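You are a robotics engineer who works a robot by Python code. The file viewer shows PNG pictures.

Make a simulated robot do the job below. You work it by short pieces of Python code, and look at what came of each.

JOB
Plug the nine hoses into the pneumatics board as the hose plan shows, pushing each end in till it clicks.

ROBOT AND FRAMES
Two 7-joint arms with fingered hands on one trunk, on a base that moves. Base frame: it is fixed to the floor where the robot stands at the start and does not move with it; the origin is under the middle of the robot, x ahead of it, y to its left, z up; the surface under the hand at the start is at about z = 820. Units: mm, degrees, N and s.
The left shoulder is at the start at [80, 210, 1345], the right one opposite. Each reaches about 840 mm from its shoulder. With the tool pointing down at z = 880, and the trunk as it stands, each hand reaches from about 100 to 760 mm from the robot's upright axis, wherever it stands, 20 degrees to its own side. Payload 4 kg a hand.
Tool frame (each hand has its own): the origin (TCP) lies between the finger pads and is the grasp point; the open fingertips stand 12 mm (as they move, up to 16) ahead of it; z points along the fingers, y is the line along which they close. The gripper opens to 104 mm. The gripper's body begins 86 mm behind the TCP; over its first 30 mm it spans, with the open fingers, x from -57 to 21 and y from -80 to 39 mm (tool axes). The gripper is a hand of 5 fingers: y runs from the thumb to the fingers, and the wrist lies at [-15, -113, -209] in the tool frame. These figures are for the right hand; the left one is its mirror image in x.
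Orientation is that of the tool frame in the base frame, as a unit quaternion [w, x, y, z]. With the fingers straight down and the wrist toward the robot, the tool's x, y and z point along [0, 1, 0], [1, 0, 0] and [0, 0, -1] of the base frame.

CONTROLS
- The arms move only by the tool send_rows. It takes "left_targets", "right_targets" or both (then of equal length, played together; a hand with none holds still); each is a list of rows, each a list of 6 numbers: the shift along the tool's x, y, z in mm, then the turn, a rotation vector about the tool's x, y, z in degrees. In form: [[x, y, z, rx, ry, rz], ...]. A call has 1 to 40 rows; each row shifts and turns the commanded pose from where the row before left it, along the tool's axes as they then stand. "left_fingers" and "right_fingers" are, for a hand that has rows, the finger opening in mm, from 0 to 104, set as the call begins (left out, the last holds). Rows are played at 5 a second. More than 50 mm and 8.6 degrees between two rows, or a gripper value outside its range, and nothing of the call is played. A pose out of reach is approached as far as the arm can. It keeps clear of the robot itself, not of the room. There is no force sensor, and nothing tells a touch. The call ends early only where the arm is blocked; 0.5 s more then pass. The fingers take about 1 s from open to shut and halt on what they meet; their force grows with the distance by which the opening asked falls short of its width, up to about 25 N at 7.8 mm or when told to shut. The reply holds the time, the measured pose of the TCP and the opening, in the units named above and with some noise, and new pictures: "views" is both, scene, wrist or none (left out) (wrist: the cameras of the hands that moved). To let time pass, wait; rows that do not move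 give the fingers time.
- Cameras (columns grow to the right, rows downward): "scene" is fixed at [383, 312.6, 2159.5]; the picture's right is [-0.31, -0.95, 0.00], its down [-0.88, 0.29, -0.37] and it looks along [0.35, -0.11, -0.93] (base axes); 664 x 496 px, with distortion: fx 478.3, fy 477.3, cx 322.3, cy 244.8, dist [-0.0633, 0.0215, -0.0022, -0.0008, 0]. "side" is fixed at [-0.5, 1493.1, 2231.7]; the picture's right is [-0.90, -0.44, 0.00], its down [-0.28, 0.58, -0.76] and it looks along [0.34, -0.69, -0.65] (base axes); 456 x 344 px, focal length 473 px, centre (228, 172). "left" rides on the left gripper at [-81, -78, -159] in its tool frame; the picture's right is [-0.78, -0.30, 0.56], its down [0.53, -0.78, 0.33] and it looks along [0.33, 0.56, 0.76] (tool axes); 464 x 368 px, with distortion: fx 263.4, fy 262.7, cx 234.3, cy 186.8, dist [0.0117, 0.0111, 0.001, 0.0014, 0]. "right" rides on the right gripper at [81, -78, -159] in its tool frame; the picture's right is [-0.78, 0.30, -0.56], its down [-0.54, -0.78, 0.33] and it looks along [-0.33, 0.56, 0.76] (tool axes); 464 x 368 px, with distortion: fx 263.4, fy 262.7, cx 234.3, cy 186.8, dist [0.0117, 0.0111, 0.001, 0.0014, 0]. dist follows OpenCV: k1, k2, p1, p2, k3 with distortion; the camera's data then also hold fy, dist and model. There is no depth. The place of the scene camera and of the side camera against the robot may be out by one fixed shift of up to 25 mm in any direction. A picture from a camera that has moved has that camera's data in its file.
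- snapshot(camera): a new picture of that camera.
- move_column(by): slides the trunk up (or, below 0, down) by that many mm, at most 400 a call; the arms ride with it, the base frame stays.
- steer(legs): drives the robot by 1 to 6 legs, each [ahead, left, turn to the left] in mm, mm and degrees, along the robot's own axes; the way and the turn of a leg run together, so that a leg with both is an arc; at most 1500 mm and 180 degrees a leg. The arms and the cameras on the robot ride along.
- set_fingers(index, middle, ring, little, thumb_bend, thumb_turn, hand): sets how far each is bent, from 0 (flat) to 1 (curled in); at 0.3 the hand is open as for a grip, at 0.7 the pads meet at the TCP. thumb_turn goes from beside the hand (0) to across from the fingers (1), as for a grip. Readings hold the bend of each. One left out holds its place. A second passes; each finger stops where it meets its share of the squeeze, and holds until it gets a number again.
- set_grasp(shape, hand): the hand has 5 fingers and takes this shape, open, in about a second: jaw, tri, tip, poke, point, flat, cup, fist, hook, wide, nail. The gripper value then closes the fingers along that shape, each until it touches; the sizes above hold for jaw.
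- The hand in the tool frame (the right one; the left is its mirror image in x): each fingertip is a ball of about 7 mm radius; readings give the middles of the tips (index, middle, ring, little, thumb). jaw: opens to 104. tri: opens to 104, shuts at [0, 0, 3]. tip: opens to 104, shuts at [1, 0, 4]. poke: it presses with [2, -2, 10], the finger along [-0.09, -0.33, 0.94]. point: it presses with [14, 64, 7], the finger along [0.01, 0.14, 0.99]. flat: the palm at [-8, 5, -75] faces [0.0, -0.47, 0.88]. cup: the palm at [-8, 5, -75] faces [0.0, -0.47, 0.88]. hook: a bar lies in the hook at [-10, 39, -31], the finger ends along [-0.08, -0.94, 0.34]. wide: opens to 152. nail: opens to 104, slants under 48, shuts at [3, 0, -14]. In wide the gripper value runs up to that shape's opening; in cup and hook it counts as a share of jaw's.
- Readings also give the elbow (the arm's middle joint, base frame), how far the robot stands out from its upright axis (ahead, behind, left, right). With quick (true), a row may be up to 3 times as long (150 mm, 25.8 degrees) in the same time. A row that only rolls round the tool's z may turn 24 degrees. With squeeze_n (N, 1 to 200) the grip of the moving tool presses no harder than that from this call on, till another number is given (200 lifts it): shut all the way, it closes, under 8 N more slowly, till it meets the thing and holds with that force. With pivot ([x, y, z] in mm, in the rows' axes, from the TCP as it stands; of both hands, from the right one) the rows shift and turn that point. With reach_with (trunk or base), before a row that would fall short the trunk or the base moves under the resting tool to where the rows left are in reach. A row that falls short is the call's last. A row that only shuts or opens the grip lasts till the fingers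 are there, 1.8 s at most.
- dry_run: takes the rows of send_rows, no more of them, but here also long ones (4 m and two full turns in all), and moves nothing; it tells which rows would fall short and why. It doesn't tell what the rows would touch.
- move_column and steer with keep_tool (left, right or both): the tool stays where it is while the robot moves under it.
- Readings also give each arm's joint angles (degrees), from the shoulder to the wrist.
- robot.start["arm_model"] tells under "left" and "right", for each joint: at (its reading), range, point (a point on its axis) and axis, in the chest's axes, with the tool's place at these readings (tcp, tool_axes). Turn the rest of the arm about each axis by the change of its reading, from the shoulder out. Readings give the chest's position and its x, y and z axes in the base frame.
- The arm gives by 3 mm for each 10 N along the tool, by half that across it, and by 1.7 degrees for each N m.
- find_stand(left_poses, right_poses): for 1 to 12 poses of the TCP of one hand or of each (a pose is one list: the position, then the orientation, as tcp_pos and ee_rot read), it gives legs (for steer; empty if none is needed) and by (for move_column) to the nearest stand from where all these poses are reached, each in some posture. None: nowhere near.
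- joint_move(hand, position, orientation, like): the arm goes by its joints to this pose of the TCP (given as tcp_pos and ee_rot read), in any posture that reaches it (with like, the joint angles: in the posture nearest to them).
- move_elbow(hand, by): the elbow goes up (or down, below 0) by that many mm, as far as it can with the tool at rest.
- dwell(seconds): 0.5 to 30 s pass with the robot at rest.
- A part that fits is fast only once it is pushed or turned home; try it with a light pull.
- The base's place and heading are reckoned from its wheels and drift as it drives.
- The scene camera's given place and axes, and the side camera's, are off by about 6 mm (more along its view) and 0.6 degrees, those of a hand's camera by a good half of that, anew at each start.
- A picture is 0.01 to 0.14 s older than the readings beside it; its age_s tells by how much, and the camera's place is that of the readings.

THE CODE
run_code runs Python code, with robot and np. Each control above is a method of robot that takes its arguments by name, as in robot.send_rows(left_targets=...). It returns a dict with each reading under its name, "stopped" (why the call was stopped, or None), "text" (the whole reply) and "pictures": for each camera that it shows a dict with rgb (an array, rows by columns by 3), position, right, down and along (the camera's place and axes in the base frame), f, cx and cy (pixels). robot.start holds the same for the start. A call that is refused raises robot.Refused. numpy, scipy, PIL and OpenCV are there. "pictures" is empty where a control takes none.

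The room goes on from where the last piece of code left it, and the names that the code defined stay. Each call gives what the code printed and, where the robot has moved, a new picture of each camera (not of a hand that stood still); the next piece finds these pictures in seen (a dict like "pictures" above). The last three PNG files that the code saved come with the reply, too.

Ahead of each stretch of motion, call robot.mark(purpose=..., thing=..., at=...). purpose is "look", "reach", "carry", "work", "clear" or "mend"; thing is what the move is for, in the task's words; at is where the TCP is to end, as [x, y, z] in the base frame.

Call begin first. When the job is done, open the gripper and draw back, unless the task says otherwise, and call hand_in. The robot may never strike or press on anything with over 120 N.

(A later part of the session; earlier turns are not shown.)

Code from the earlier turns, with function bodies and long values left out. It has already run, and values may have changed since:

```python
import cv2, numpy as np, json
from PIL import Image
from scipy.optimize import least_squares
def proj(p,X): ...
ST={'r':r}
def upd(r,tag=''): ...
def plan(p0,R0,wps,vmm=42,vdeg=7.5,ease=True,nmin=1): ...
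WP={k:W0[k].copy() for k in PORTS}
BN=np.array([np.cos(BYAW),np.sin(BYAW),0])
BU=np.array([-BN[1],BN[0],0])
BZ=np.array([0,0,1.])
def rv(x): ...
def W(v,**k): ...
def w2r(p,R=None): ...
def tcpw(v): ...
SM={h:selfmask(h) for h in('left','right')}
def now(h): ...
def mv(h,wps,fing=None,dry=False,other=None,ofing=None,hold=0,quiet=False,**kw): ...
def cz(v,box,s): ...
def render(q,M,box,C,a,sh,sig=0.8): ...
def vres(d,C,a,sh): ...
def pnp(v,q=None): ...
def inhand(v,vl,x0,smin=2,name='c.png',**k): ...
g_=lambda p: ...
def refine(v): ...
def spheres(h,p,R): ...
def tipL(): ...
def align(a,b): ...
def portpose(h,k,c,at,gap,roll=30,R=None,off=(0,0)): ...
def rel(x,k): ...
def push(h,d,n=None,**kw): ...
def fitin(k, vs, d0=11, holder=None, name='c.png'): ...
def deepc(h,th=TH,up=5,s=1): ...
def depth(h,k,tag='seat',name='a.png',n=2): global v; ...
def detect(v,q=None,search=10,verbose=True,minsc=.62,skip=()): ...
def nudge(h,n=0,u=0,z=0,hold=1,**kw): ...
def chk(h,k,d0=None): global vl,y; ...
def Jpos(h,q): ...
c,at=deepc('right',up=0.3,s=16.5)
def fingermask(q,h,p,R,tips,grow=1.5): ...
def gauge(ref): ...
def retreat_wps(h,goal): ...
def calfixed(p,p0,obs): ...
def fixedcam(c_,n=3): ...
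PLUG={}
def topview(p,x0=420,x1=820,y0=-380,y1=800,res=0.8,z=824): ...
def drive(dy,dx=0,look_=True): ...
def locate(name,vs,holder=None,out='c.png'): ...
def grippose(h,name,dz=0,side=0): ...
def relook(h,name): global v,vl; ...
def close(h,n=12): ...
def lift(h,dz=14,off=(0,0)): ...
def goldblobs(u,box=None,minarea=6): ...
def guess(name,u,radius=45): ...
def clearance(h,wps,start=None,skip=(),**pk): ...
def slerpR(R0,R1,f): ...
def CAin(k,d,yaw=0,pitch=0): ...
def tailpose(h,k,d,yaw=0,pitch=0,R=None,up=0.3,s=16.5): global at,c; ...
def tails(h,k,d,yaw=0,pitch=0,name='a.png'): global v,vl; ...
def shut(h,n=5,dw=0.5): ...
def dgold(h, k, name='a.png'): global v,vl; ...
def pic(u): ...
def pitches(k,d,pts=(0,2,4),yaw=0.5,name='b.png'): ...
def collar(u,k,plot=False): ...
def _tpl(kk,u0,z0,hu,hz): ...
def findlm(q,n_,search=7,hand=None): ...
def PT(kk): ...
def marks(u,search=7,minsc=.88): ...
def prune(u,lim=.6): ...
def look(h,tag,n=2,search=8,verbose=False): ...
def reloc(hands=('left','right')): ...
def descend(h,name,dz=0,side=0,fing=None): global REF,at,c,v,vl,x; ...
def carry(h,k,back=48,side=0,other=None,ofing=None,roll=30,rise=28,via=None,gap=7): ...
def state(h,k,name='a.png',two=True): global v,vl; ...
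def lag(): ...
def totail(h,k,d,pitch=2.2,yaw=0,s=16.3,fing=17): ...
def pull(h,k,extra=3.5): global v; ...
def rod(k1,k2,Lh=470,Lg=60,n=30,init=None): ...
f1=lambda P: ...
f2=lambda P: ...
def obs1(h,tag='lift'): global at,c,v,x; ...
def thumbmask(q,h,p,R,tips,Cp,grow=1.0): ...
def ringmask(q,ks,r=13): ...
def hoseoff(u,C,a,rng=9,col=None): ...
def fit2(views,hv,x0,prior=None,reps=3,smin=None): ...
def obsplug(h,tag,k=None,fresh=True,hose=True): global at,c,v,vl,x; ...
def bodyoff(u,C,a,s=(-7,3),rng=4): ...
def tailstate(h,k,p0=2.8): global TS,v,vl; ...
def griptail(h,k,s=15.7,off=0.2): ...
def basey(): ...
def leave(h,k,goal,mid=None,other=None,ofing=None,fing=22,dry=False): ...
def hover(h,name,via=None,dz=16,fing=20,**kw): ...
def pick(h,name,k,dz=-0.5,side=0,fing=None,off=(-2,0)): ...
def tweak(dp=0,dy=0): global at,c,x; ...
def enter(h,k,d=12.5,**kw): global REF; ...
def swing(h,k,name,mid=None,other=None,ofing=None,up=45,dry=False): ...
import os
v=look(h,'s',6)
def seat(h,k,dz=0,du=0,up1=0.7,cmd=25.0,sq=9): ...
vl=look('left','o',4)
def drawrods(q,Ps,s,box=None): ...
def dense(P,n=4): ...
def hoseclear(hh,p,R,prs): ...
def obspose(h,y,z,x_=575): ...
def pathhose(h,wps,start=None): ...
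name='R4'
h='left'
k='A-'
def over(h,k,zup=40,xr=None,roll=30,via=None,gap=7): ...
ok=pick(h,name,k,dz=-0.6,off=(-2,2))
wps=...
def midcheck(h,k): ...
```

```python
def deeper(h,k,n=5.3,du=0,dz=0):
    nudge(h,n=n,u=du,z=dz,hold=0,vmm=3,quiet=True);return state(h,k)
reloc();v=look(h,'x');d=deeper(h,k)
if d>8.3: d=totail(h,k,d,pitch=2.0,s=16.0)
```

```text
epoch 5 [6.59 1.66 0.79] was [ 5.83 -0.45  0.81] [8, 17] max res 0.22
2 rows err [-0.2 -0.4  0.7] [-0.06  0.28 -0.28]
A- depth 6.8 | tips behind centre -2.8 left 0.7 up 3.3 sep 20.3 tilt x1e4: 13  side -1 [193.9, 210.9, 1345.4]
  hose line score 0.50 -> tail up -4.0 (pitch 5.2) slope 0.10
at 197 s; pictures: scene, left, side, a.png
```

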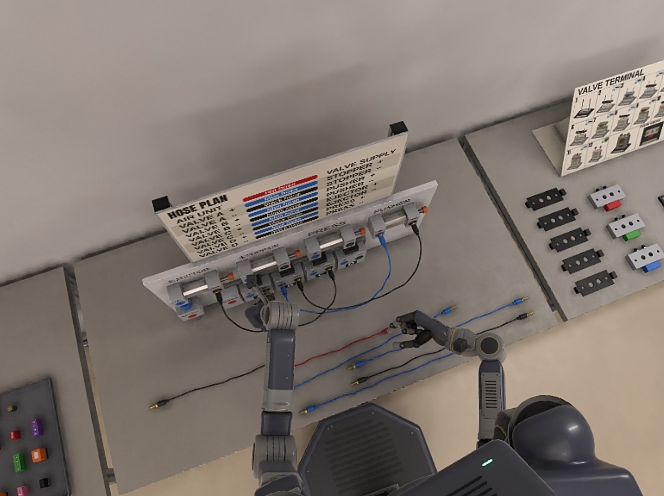

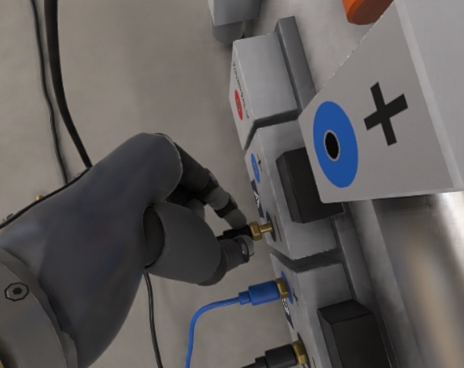

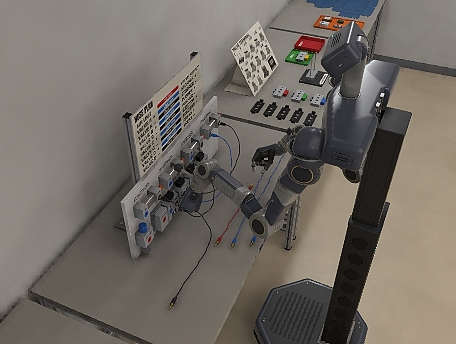

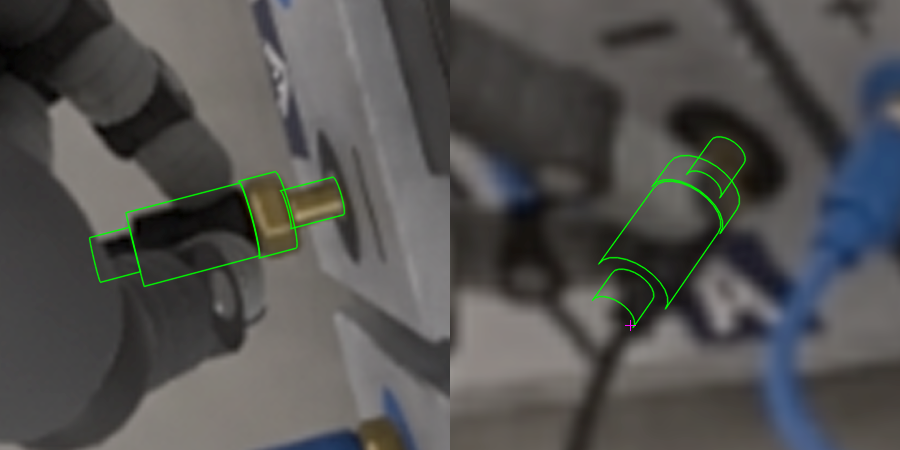

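```python
def totail(h,k,d,pitch=None,yaw=0,s=16.0,fing=17):
    pitch=pitch if pitch is not None else float(np.clip(26/max(d-1,1)-1,1.8,5.0))
    p,R=tailpose(h,k,d,yaw,pitch,s=s,up=0);p=p-BN*max(lag(),0);p0,R0=now(h)
    robot.mark(purpose='work',thing='push hose end home in '+k,at=[float(t) for t in w2r(p+BN*8)])
    rows=plan(p0,R0,[(p0-BN*5+(p-p0)*[0,.1,.1],slerpR(R0,R,.2)),(p,R)],vmm=6,vdeg=3,ease=False)
    upd(robot.send_rows(**{h+'_targets':[[0]*6]*2+rows,h+'_fingers':fing},squeeze_n=10,views='none'),'totail');return tailstate(h,k,p0=pitch)
d=totail(h,k,d)
```

```text
A- depth 6.7 yaw 1.6 pitch 4.7 (scores 0.59 0.30) | tips behind 17.3 left 2.2 up -0.4 -> off pinch plane 0.7 sep 32.1 | vs axis left 1.0 up -4.0 tilt x1e4: 3  side 0 [195.6, 210.8, 1345.3]
at 200 s; pictures: scene, left, side, a.png
```

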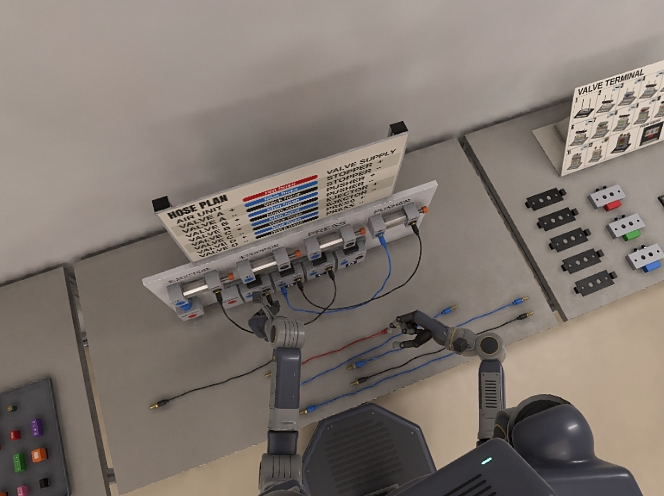

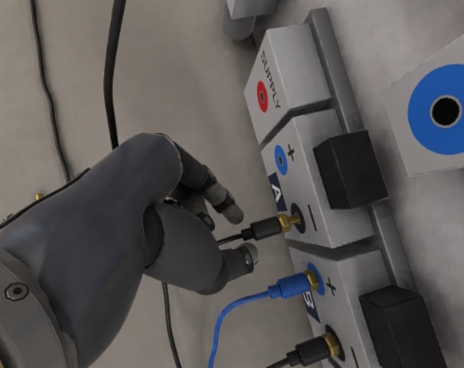

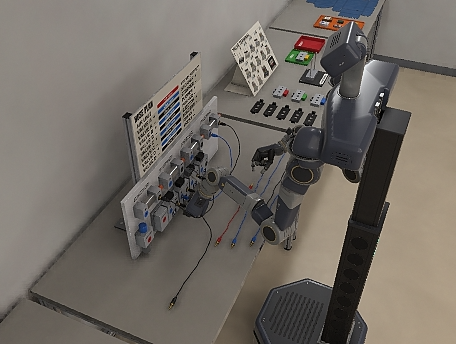

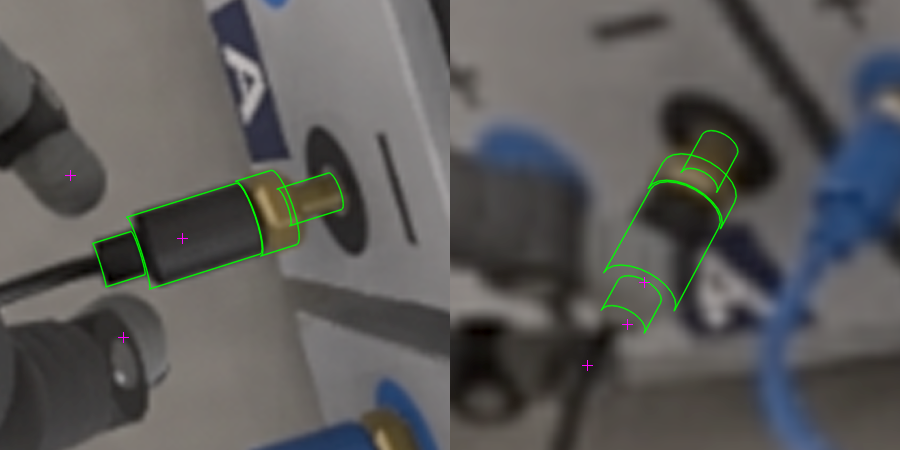

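```python
def griptail(h,k,s=15.6,off=0.0):
    dl=BN*(TS['s']-s)-TS['l']+TS['nrm']*off;dl-=TS['cl']*(dl@TS['cl'])*.3;p0,R0=now(h);print('fix',np.round(dl,1))
    if np.linalg.norm(dl)<.7: shut(h,7)
    else:
        mv(h,[(p0+dl,R0)],ease=False,hold=3,fing=0,squeeze_n=7,quiet=True)
        if min(ST['r'][h+'_bend'][1:4])<0.955: upd(robot.dwell(seconds=0.5),'dwell')
    return state(h,k)
def tailoff(h,k):
    # where the tail stands off the port's axis, from the pictures
    d=collar(v,k);yp=np.array([0.,TS['yp'][1]*.5]);L=tipL()-d+15
    for it in range(2):
        C,a=CAin(k,d,*yp);Ta,ea,ba,sa=bodyoff(v,C,a,s=(-4,5));Tb,eb,bb=hoseoff(vl,C,a,5)
        def f(y): C_,a_=CAin(k,d,*y);return np.array([(C_+sa*a_-Ta)@ea/.3*(ba[0]>.1),(C_-17.3*a_-Tb)@eb/.7*(bb[0]>.15),y[0]/3,(y[1]-2)/5])
        yp=least_squares(f,yp).x
    o=-np.radians(yp)*L;print('  tail off axis: left %.1f up %.1f (scores %.2f %.2f)'%(*o,ba[0],bb[0]));return o
def sepnow(h): T=np.array(ST['r'][h+'_fingertips']);return np.linalg.norm(T[0]-T[4])
def feed(h,k,o,to=13.0):
    pw,Rw=tcpw(v);m=pw+Rw@(v['tips'][0]+v['tips'][4])/2;p0,R0=now(h);n=to-((m-WP[k])@BN+tipL()+14.5+max(lag(),0));l=-BU*o[0]-BZ*o[1]
    mv(h,[(p0+l*.85+BN*min(1.5,n*.3),R0),(p0+l+BN*n,R0)],vmm=3,ease=False,quiet=True,squeeze_n=9);return state(h,k)
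d=griptail(h,k);o=tailoff(h,k)
if sepnow(h)>16.8:
    os.replace('a.png','b.png');L_=tipL()-d+15;o=(o-np.radians(TS['yp'])*L_)/2;print('use',o);d=feed(h,k,o);o=tailoff(h,k)
```

```text
fix [ 1.7 -1.6  0.1]
1 rows err [-0.4 -1.9 -0.8] [ 0.    0.07 -0.  ]
A- depth 6.8 | tips behind centre 15.4 left -1.2 up -2.7 sep 20.2 tilt x1e4: 2  side -1 [195.7, 210.8, 1345.3]
  hose line score 0.35 -> tail up -2.6 (pitch 3.4) slope 0.14
  tail off axis: left -0.9 up -1.8 (scores 0.63 0.35)
use [-1.02500382 -2.5973789 ]
3 rows err [-1.9 -2.  -1.1] [0.02 0.43 0.01]
A- depth 9.0 | tips behind centre 14.5 left 0.3 up -2.3 sep 18.8 tilt x1e4: 13  side -1 [194.3, 210.7, 1346.6]
  hose line score 0.34 -> tail up -1.1 (pitch 1.6) slope 0.12
  tail off axis: left -0.1 up -1.0 (scores 0.61 0.35)
at 202 s; pictures: scene, left, side, b.png, a.png
```

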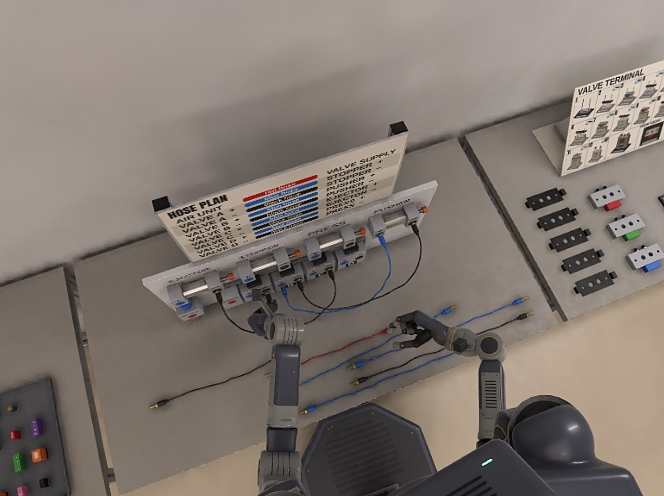

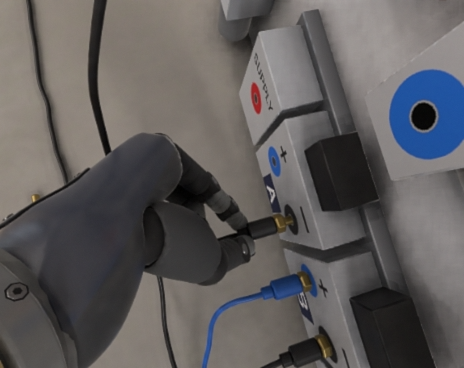

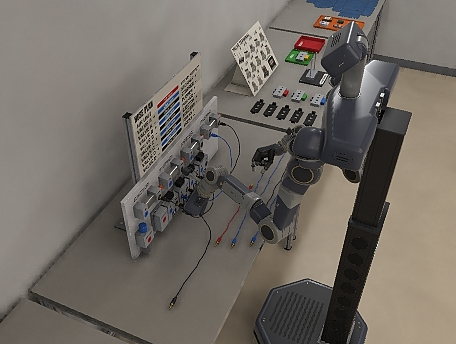

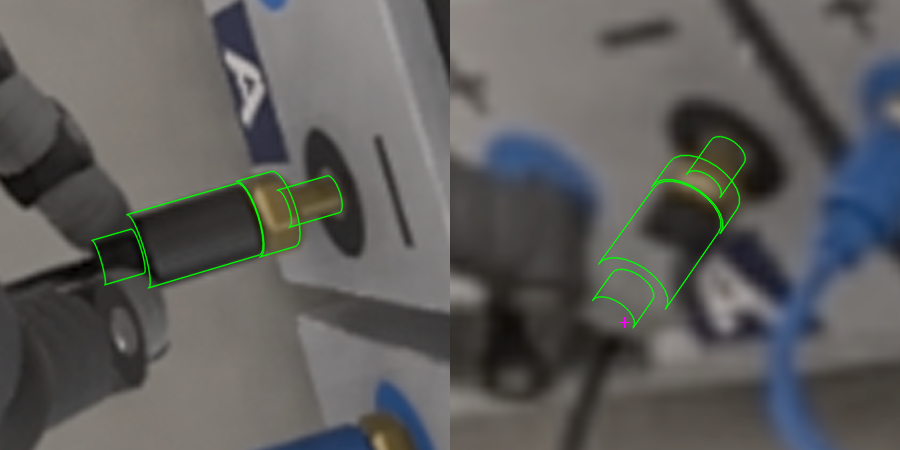

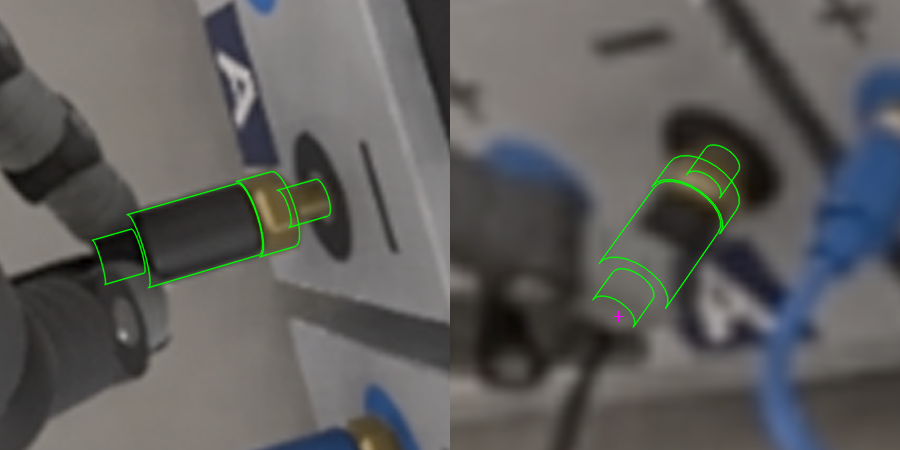

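```python
def seat(h,k,dz=0,du=0,up1=0.7,cmd=25.0,sq=9):
    pw,Rw=tcpw(v);m=pw+Rw@(v['tips'][0]+v['tips'][4])/2;e=m-WP[k];p0,R0=now(h)
    dcmd=e@BN+tipL()+14+max(lag(),0);n=cmd-dcmd;l=BU*du+BZ*dz;print('push',round(n,1),'lateral',np.round(l,1))
    n0=0.3 if lag()>2.5 else min(2.5,n*.2);m_=max(2,int(np.ceil((n-n0)/3.8)));D=[l+BN*n0]+[(BN*(n-n0)+BZ*up1)/m_]*m_
    if np.linalg.norm(l)<.6: D=[(l+BN*n+BZ*up1)/m_]*m_
    rows=[[float(t) for t in R0.T@d_]+[0,0,0] for d_ in D]+[[0]*6]
    upd(robot.send_rows(**{h+'_targets':rows},squeeze_n=sq,views='none'),'seat');return state(h,k)
d=seat(h,k,dz=1.7,du=0.1)
if d>14.4: pull(h,k,3)
```

```text
push 12.0 lateral [-0.   0.1  1.7]
A- depth 15.4 | tips behind centre 14.9 left 0.5 up -1.1 sep 18.2 tilt x1e4: 30  side -2 [190.4, 211.6, 1345.3]
  hose line score 0.38 -> tail up 0.2 (pitch -0.3) slope 0.04
3 rows err [12.1 -2.6  1.7] [-0.03 -0.82 -0.28]
after pull A- 15.5 9 tilt x1e4: -6  side -2 [196.6, 212.0, 1346.6]
at 205 s; pictures: scene, left, side, a.png
```

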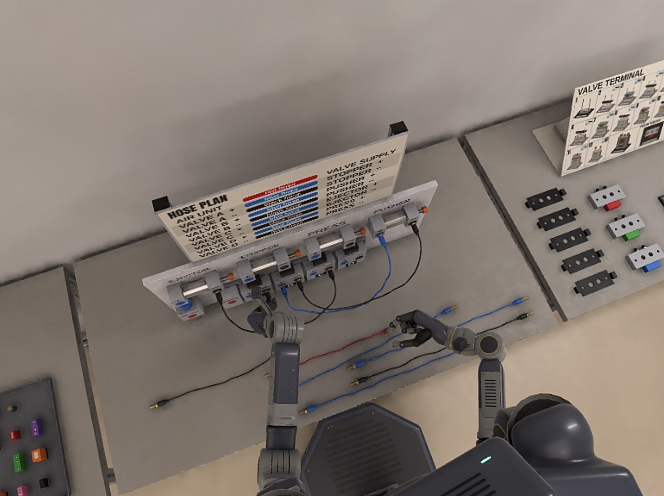

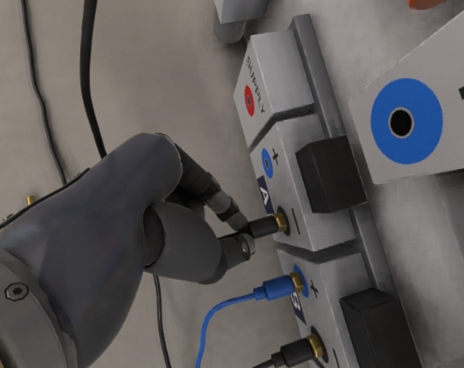

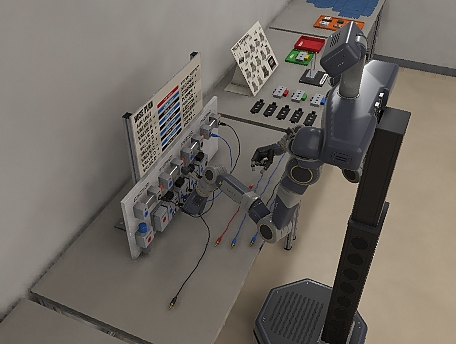

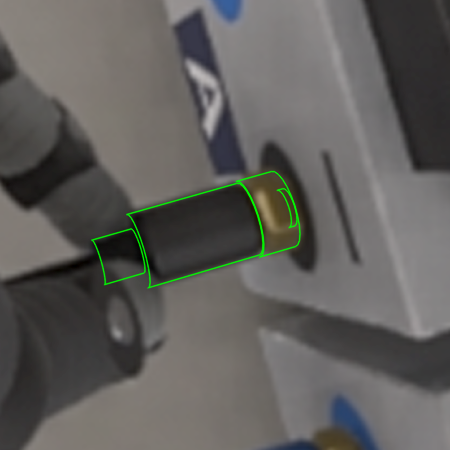

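```python
goal=obspose('left',basey()[1]+160,960,570);wps=retreat_wps('left',goal);wps.insert(2,(np.array([650,345,1015.]),slerpR(wps[1][1],goal[1],.45)));pathhose('left',wps)
if leave('left','A-',goal,mid=(650,345,1015)):
    robot.mark(purpose='reach',thing='left end of the red hose',at=[587.,400.,848.])
    vs=drive(665-basey()[1],dx=200-basey()[0])
    ps=fixedcam('scene');Image.fromarray(topview(ps,420,860,-20,820,0.7)).save('a.png')
```

```text
left hose clearance along path [-7, -6, 6, 16, 31, 45, 55, 59, 62, 64, 65, 65, 64, 62, 61, 61]
clear: board (29.3, 0, 4) table 79 other hand 240 plugs (25.9, 'B+', 0, 4)
16 rows: every row is in reach
16 rows err [-1.6  0.1 -2.2] [-0.13 -0.04 -0.12]
left t 208.7 pos [564.  366.3 957.8] w 23.2 tips [-0.3, 17.4, 4.2] [0.5, -18.6, 2.3] q [ 18. -12.  15.  98.  68. -82. -21.] el [ 200.  388. 1054.]
base [197.2, 663.1, -0.4] t 211.6
epoch 6 [-2.08 -1.37  0.99] was [0.37 1.7  0.79] [14, 6] max res 0.10
at 212 s; pictures: scene, right, left, side, a.png
```

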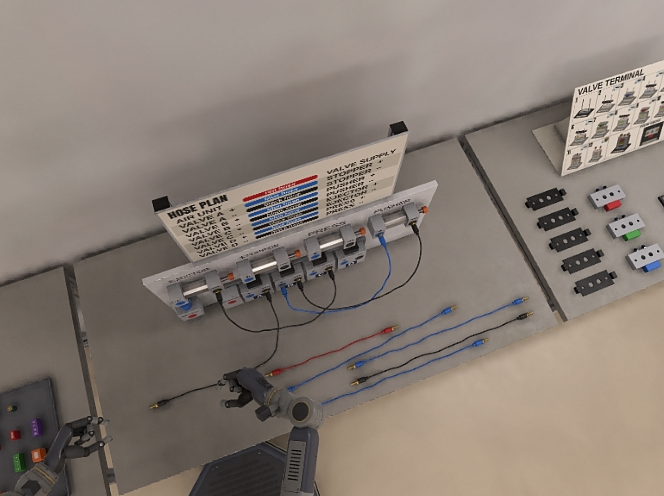

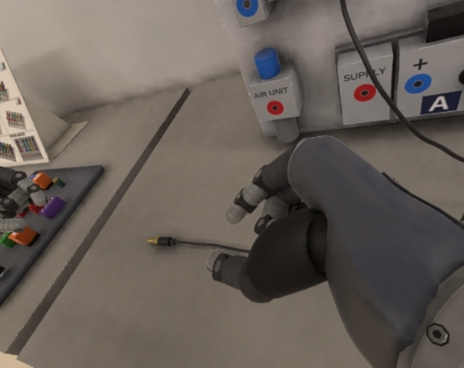

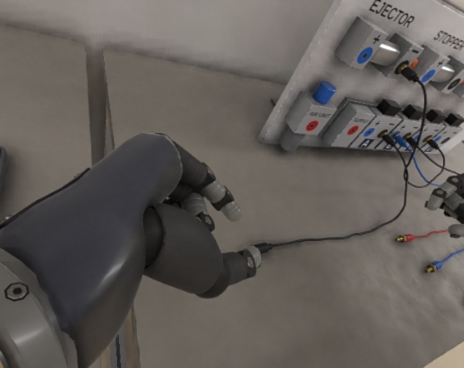

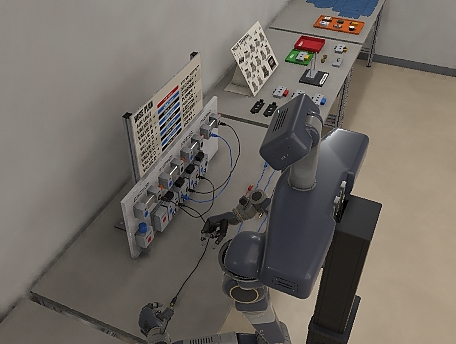

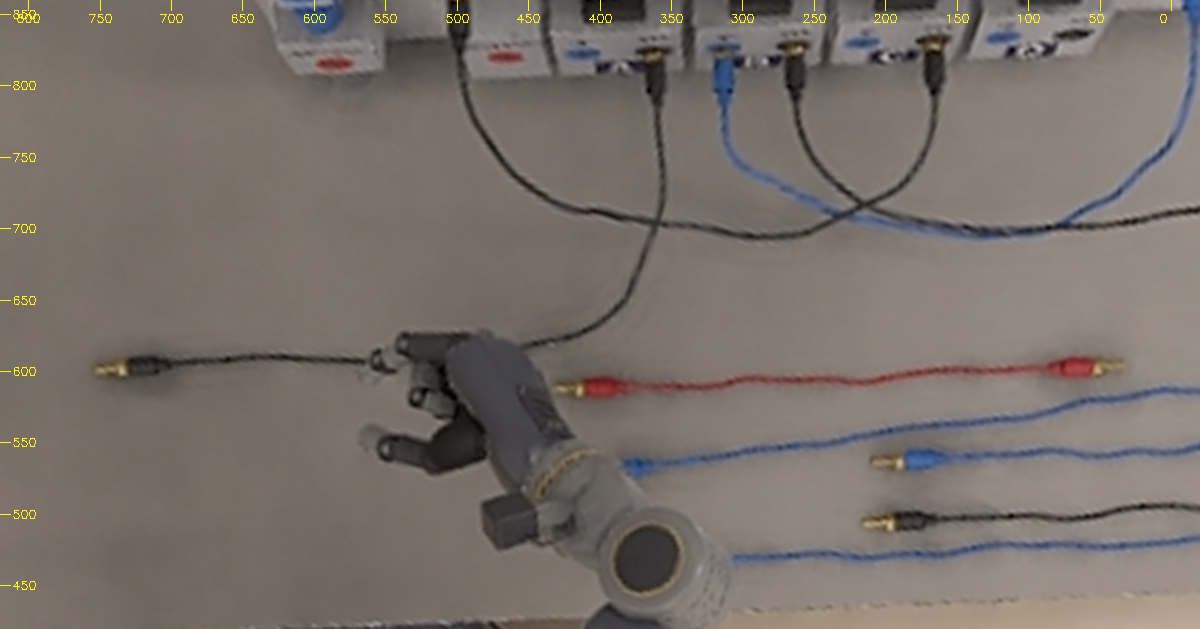

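```python
h='right';name='L5';COL='red';k='AIR';USE2=False
robot.mark(purpose='reach',thing='left end of the red hose',at=[float(t) for t in w2r(grippose(h,name)[0])])
print(PLUG[name]);x=hover(h,name,fing=18)
```

```text
[587.18408806 400.51620702 827.          91.5859239 ]
clear: board (167.1, 6, 3) table 18 other hand 272 plugs (125.3, 'A-', 6, 3)
7 rows: every row is in reach
7 rows err [-0.6 -0.7  0.4] [ 0.08 -0.14 -0.13]
right t 214.0 pos [584.7 391.8 848.6] w 17.8 tips [0.1, 17.1, 3.7] [0.1, -15.7, 3.3] q [ 12.  -1.  32.  80.  51. -78. -44.] el [ 261.  466. 1044.]
plug [588.78 400.72 826.99  90.91  -0.13] sd [0.09 0.08 0.15 0.27 0.2 ] rms 7.8
L5 moved by [ 1.6  0.2 -0.  -0.7]
at 214 s; pictures: scene, right, side, c.png
```

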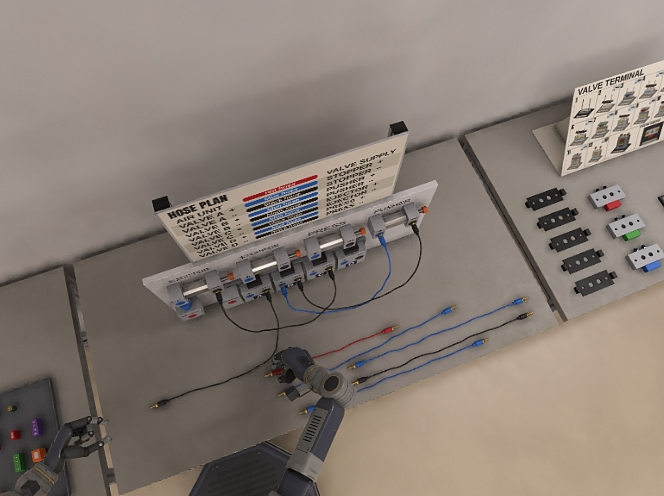

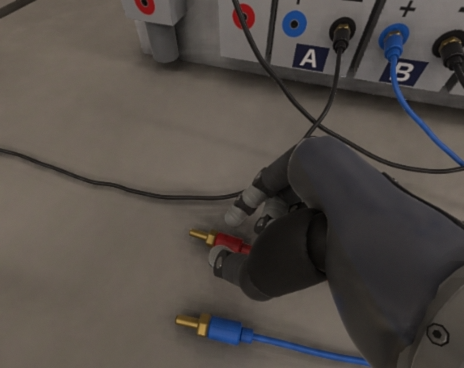

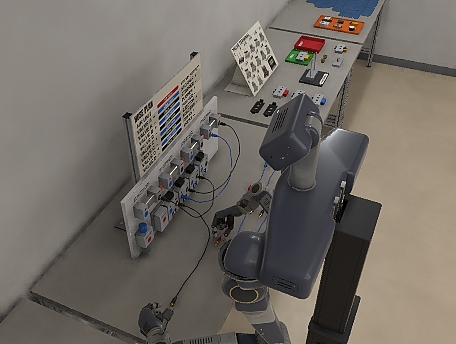

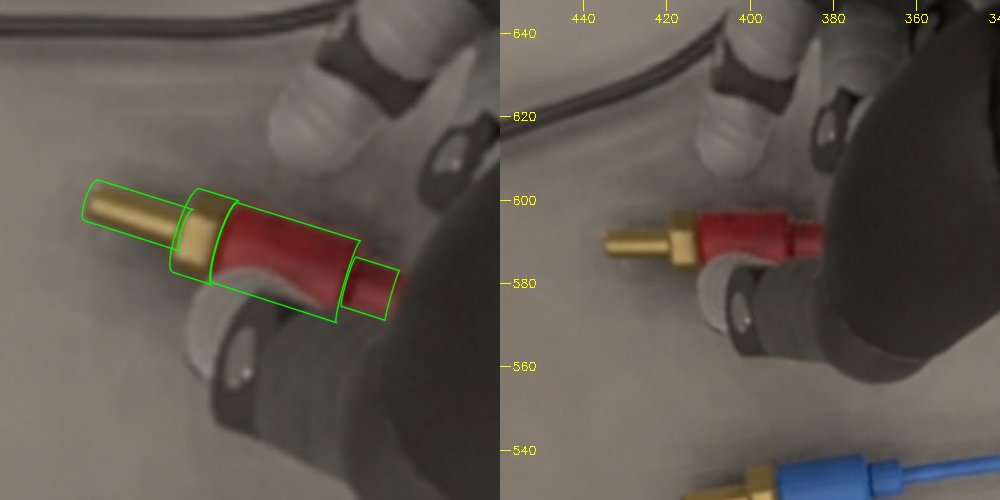

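```python
ok=pick(h,name,k,dz=-0.9,off=(-1,2))
if ok:
    p,R=portpose(h,k,c,at,7);p0,R0=now(h)
    wps=[(p0+[-2,25,24],slerpR(R0,R,.08)),(np.array([605,530,895.]),slerpR(R0,R,.45)),(p-BN*55+BU*4+[0,0,2],slerpR(R0,R,.92)),(p-BN*18,R),(p,R)]
    pathhose(h,wps);cl=clearance(h,wps);d_=mv(h,wps,dry=True)
    if 'every row' in d_['text'] and cl>5: mv(h,wps,vmm=28,squeeze_n=7);obsplug(h,'pre',k)
```

```text
3 rows err [-0.6 -1.9  0.2] [-0.28 -0.    0.08]
right t 214.9 pos [586.3 390.8 831.5] w 17.8 tips [-0.1, 16.1, 4.2] [0.1, -15.7, 3.3] q [ 12.  -0.  32.  77.  51. -75. -46.] el [ 261.  471. 1044.]
tilt x1e4: 3  side -2 [197.4, 663.7, 1344.9]
tcp [ 0.9 -0.8  0.7] z 832.0
plug [589.22 400.83 826.99  91.18  -0.22] sd [0.07 0.07 0.15 0.2  0.19] rms 8.9
in hand [ 0.1 -1.1  6.1] theta 34.9 yaw -0.2 below tips 1.9 ahead 1.4 side -1.3 sep 31.8
right t 216.1 pos [586.6 390.4 831.1] w 10.1 tips [0.6, 9.7, 4.2] [1.5, -14.5, 1.7] q [ 12.  -0.  32.  77.  51. -75. -46.] el [ 261.  471. 1044.]
[0.66, 0.96, 0.98, 0.99, 0.64, 1.0]
3 rows err [ 1.2  1.2 -0.9] [0.08 0.03 0.18]
right t 217.2 pos [586.9 393.6 844.2] w 11.1 tips [1.5, 11.1, 3.9] [0.1, -14.4, 3.0] q [ 12.  -1.  32.  80.  50. -76. -43.] el [ 258.  468. 1044.]
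plug [588.31 402.12 840.01  92.02  -0.9 ] sd [0.16 0.09 0.28 0.35 0.36] rms 8.3
in hand [ 0.2 -1.4  5.5] theta 35.6 yaw -1.0 below tips 2.0 ahead 0.7 side 0.2 sep 25.5
right hose clearance along path [27, 34, 37, 43, 50, 58, 63, 65, 66, 65, 63, 59, 54, 51, 53]
clear: board (32.8, 14, 4) table 20 other hand 221 plugs (73.9, 'EJ-', 14, 7)
15 rows: every row is in reach
16 rows err [-0.3 -0.9 -0.2] [ 0.39  0.15 -0.04]
right t 220.7 pos [746.5 555.8 908.9] w 10.7 tips [1.5, 11.1, 3.9] [1.2, -13.7, 2.9] q [ 14.  20. -45.  82. -10. -78. 142.] el [ 358.  419. 1062.]
body only: yaw -0.5 pitch 0.7 | hose line: score 0.42 offset 0.2 slope -0.14
in hand [ 0.4 -1.5  5.4] theta 34.4 yaw -0.9 below tips 2.2 ahead 0.4 side -0.2 sep 24.8 sd [0.1 0.  0.1 0.2 0.5]
AIR tip: depth -8.7 left -0.1 up 1.1 | yaw -0.5 pitch 0.7
at 221 s; pictures: scene, right, side, c.png
```

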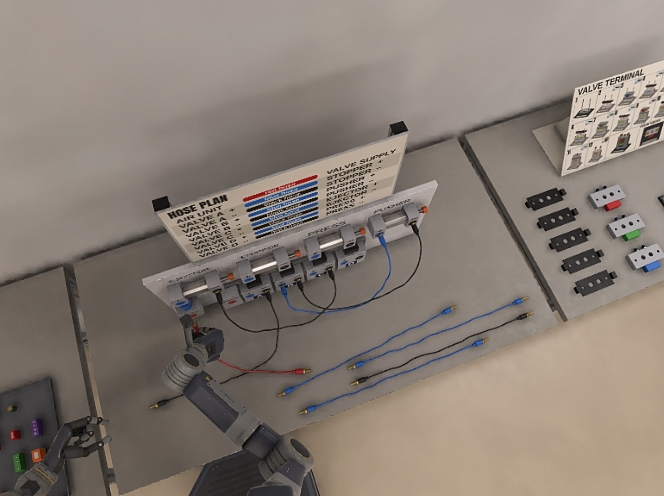

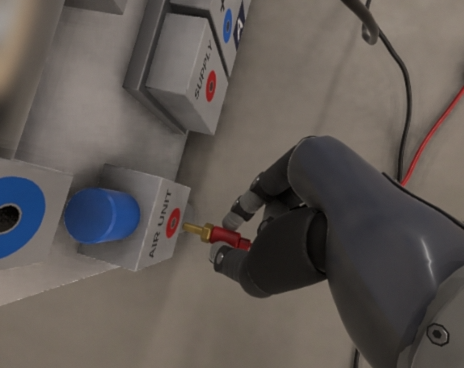

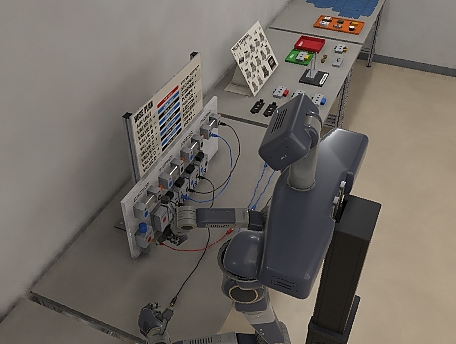

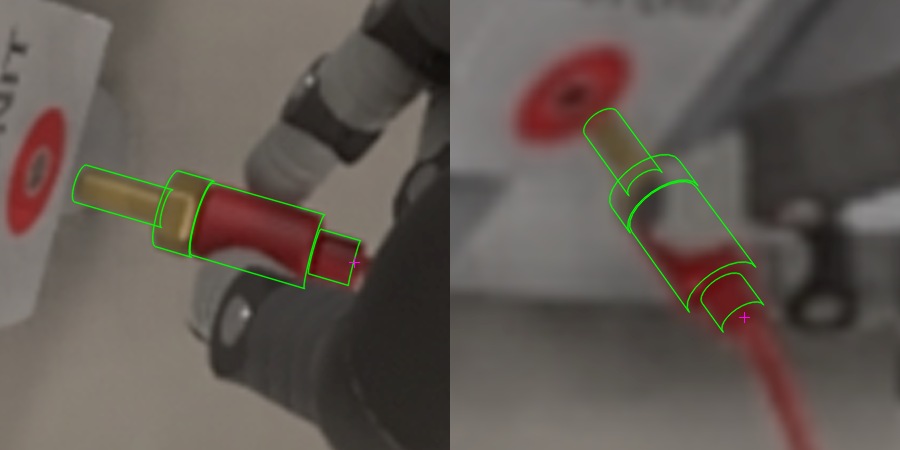

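```python
d=enter(h,k,8.0);os.replace('a.png','b.png')
if d>4.5: d=totail(h,k,d)
```

```text
6 rows err [-1.7 -2.2 -0.5] [-0.1   0.06 -0.2 ]
AIR depth 4.8 | tips behind centre -0.3 left -2.3 up 1.2 sep 24.0 tilt x1e4: 6  side 1 [197.5, 664.0, 1344.8]
  hose line score 0.42 -> tail up 0.1 (pitch -0.1) slope -0.10
AIR depth 4.5 yaw 1.7 pitch 3.8 (scores 0.59 0.43) | tips behind 14.2 left 0.3 up 0.1 -> off pinch plane -0.1 sep 32.2 | vs axis left -0.9 up -2.7 tilt x1e4: 1  side 0 [198.2, 664.1, 1344.8]
at 225 s; pictures: scene, right, side, b.png, a.png
```

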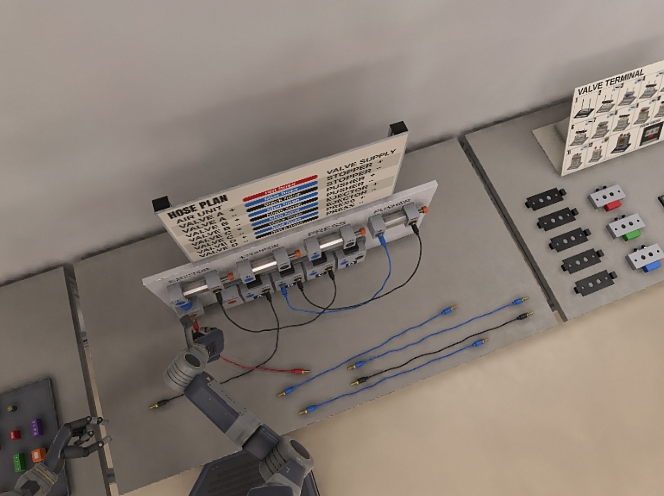

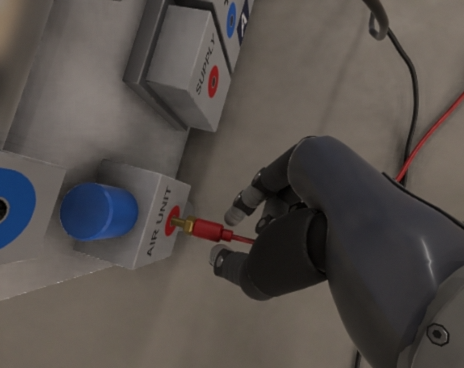

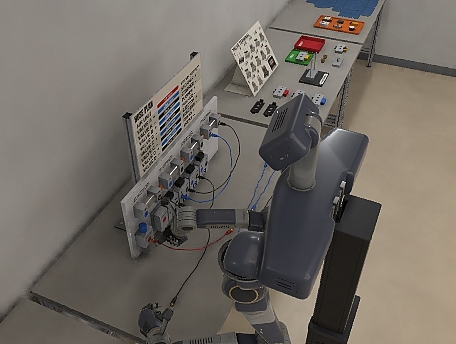

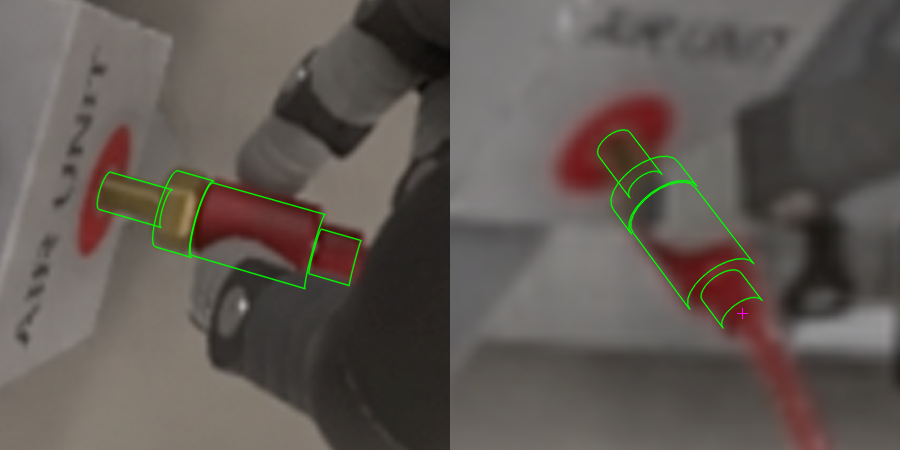

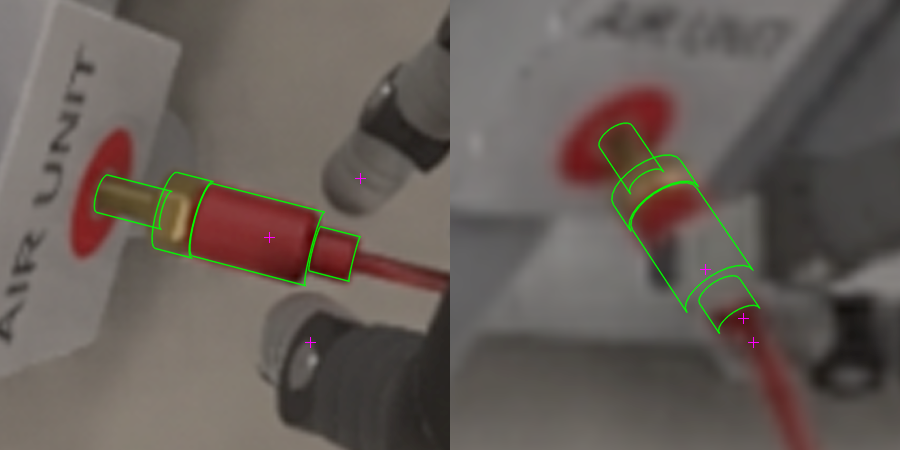

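```python
def grip_feed(h,k):
    global d,o
    d=griptail(h,k);o=tailoff(h,k)
    if sepnow(h)<16.8: print('TAIL NOT HELD');return False
    L_=tipL()-d+15;o=(o-np.radians(TS['yp'])*L_)/2;o[1]-=0.5;print('use',np.round(o,1));d=feed(h,k,o,to=12.5);o=tailoff(h,k);return True
ok=grip_feed(h,k)
```

```text
fix [-1.4 -0.3 -0.1]
1 rows err [-0.9  0.7  0.5] [ 0.05 -0.1  -0.25]
AIR depth 4.2 | tips behind centre 15.3 left 0.1 up -3.9 sep 20.5 tilt x1e4: 1  side 0 [198.2, 664.1, 1344.8]
  hose line score 0.39 -> tail up -2.0 (pitch 2.5) slope -0.14
  tail off axis: left -0.7 up -1.9 (scores 0.57 0.41)
use [-1.  -2.9]
4 rows err [-2.7 -1.8 -0.1] [ 0.03  0.27 -0.24]
AIR depth 9.8 | tips behind centre 14.6 left -0.4 up -1.1 sep 18.3 tilt x1e4: 11  side 3 [197.7, 664.3, 1344.6]
  hose line score 0.37 -> tail up 1.1 (pitch -1.6) slope -0.14
  tail off axis: left -0.9 up 0.0 (scores 0.57 0.38)
at 227 s; pictures: scene, right, side, a.png
```

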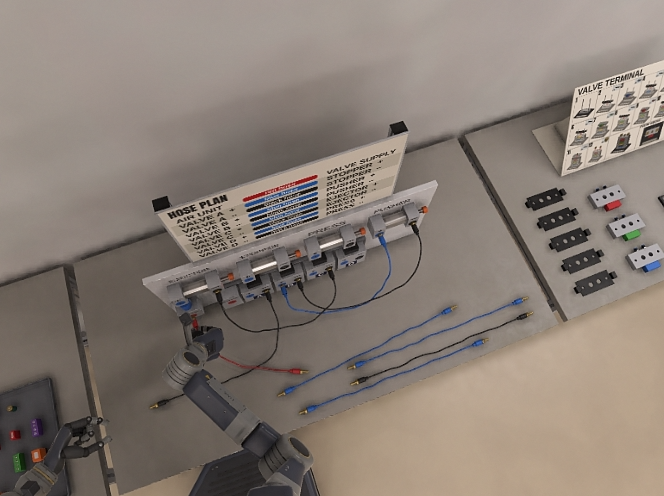

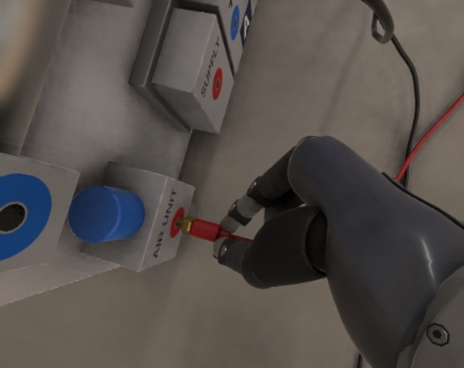

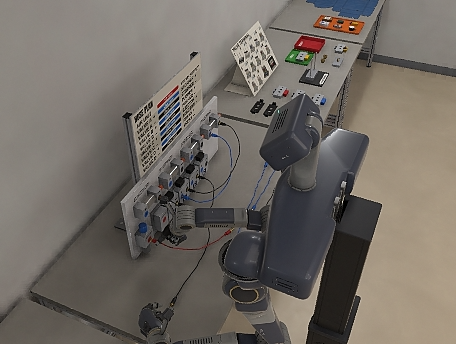

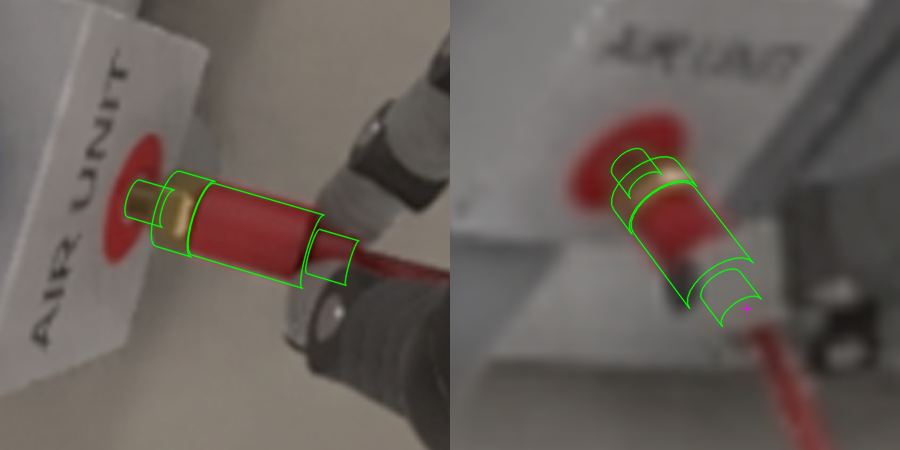

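```python
d=seat(h,k,dz=0,du=1.3,up1=0.5)
if d>14.4: pull(h,k,3)
ps=fixedcam('scene');Image.fromarray(topview(ps,460,760,200,620,0.5)).save('b.png')
```

```text
push 12.0 lateral [-0.1  1.3  0. ]
AIR depth 15.2 | tips behind centre 14.7 left 0.5 up -2.7 sep 17.8 tilt x1e4: 27  side 6 [195.5, 664.1, 1344.4]
  hose line score 0.39 -> tail up 0.6 (pitch -1.0) slope -0.24
3 rows err [11.5  1.6  2.2] [ 0.1  -0.9  -0.07]
after pull AIR 15.5 4 tilt x1e4: -7  side 2 [200.7, 664.6, 1344.8]
at 229 s; pictures: scene, right, side, a.png, b.png
```

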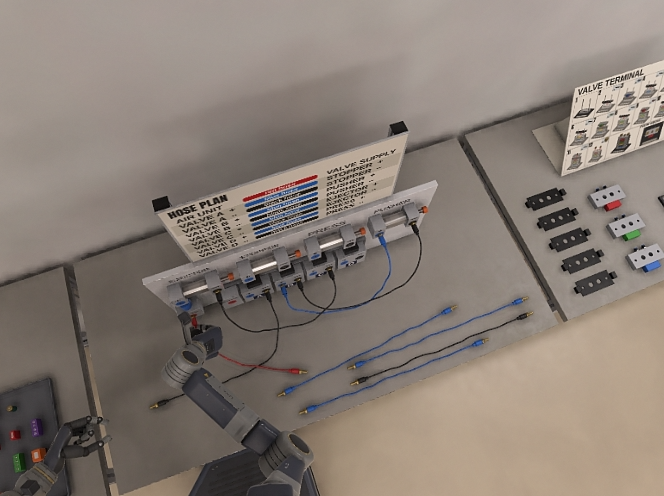

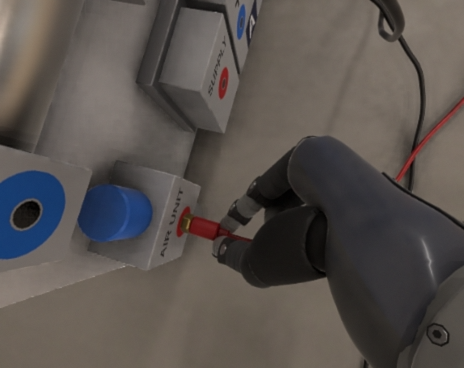

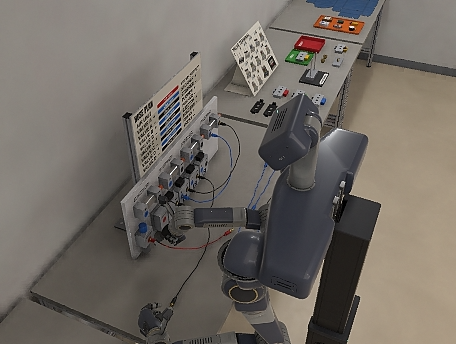

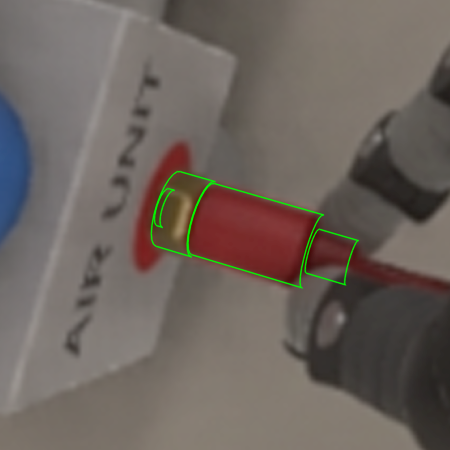

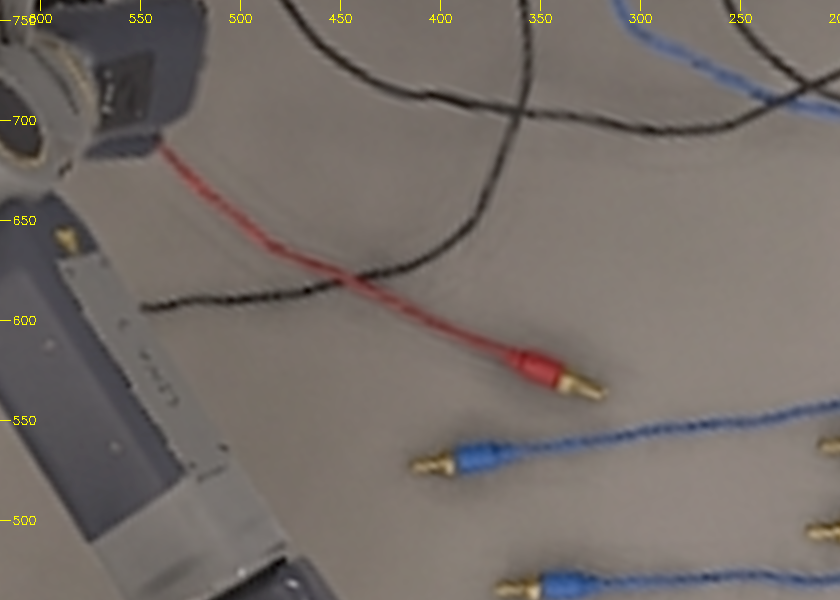

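```python
goal=obspose('right',basey()[1]-125,955,565);wps=retreat_wps('right',goal);wps.insert(2,(np.array([645,560,985.]),slerpR(wps[1][1],goal[1],.45)));pathhose('right',wps)
if leave('right','AIR',goal,mid=(645,560,985)):
    h='left';name='R5';k='SUP';COL='red';PLUG['R5']=np.array([575,351,827,-112.])
    robot.mark(purpose='reach',thing='free end of the red hose',at=[575.,351.,848.])
    vs=drive(315-basey()[1],dx=200-basey()[0])
    for u in vs:
        uv=proj(W(u),PLUG[name][:3])[0];print(u['hand'],uv)
        if (uv>10).all() and uv[0]<450 and uv[1]<355 and not SM[u['hand']][int(uv[1]),int(uv[0])]: locate(name,[u],out='a.png');break
    USE2=False;x=hover(h,name,fing=18)
```

```text
right hose clearance along path [43, 25, 26, 34, 44, 52, 59, 65, 70, 75, 75, 74, 73, 71, 71]
clear: board (30.5, 0, 4) table 78 other hand 230 plugs (65.9, 'EJ-', 1, 3)
15 rows: every row is in reach
15 rows err [-3.6 -0.2  0.8] [ 0.43 -0.53 -0.05]
right t 233.0 pos [561.3 531.8 955.8] w 20.9 tips [-0.3, 18.2, 4.0] [-0.4, -19.3, 3.5] q [ 21. -16.   8. 100.  69. -75. -21.] el [ 181.  494. 1061.]
base [202.5, 318.0, -0.4] t 235.8
epoch 7 [4.77 1.08 1.31] was [ 3.88 -1.22  0.99] [24, 22] max res 0.16
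left [287.15094621 275.14202018]
plug [ 575.27  349.76  827.02 -112.61   -0.03] sd [0.08 0.18 0.15 0.36 0.2 ] rms 10.2
R5 moved by [ 0.3 -1.2  0.  -0.6]
clear: board (151.9, 6, 9) table 18 other hand 163 plugs (122.4, 'A-', 7, 9)
8 rows: every row is in reach
8 rows err [-1.2 -0.3 -1.5] [ 0.1   0.17 -0.19]
left t 237.9 pos [571.5 342.2 846.9] w 16.0 tips [-0.3, 15.7, 3.8] [-0.8, -16.8, 3.1] q [  2.  -8.  -5.  86.  48. -59. -28.] el [ 225.  526. 1050.]
plug [ 575.14  349.08  827.   -113.11   -0.17] sd [0.08 0.1  0.15 0.29 0.2 ] rms 7.0
R5 moved by [-0.1 -0.7 -0.  -0.5]
at 238 s; pictures: scene, right, left, side, a.png, c.png
```

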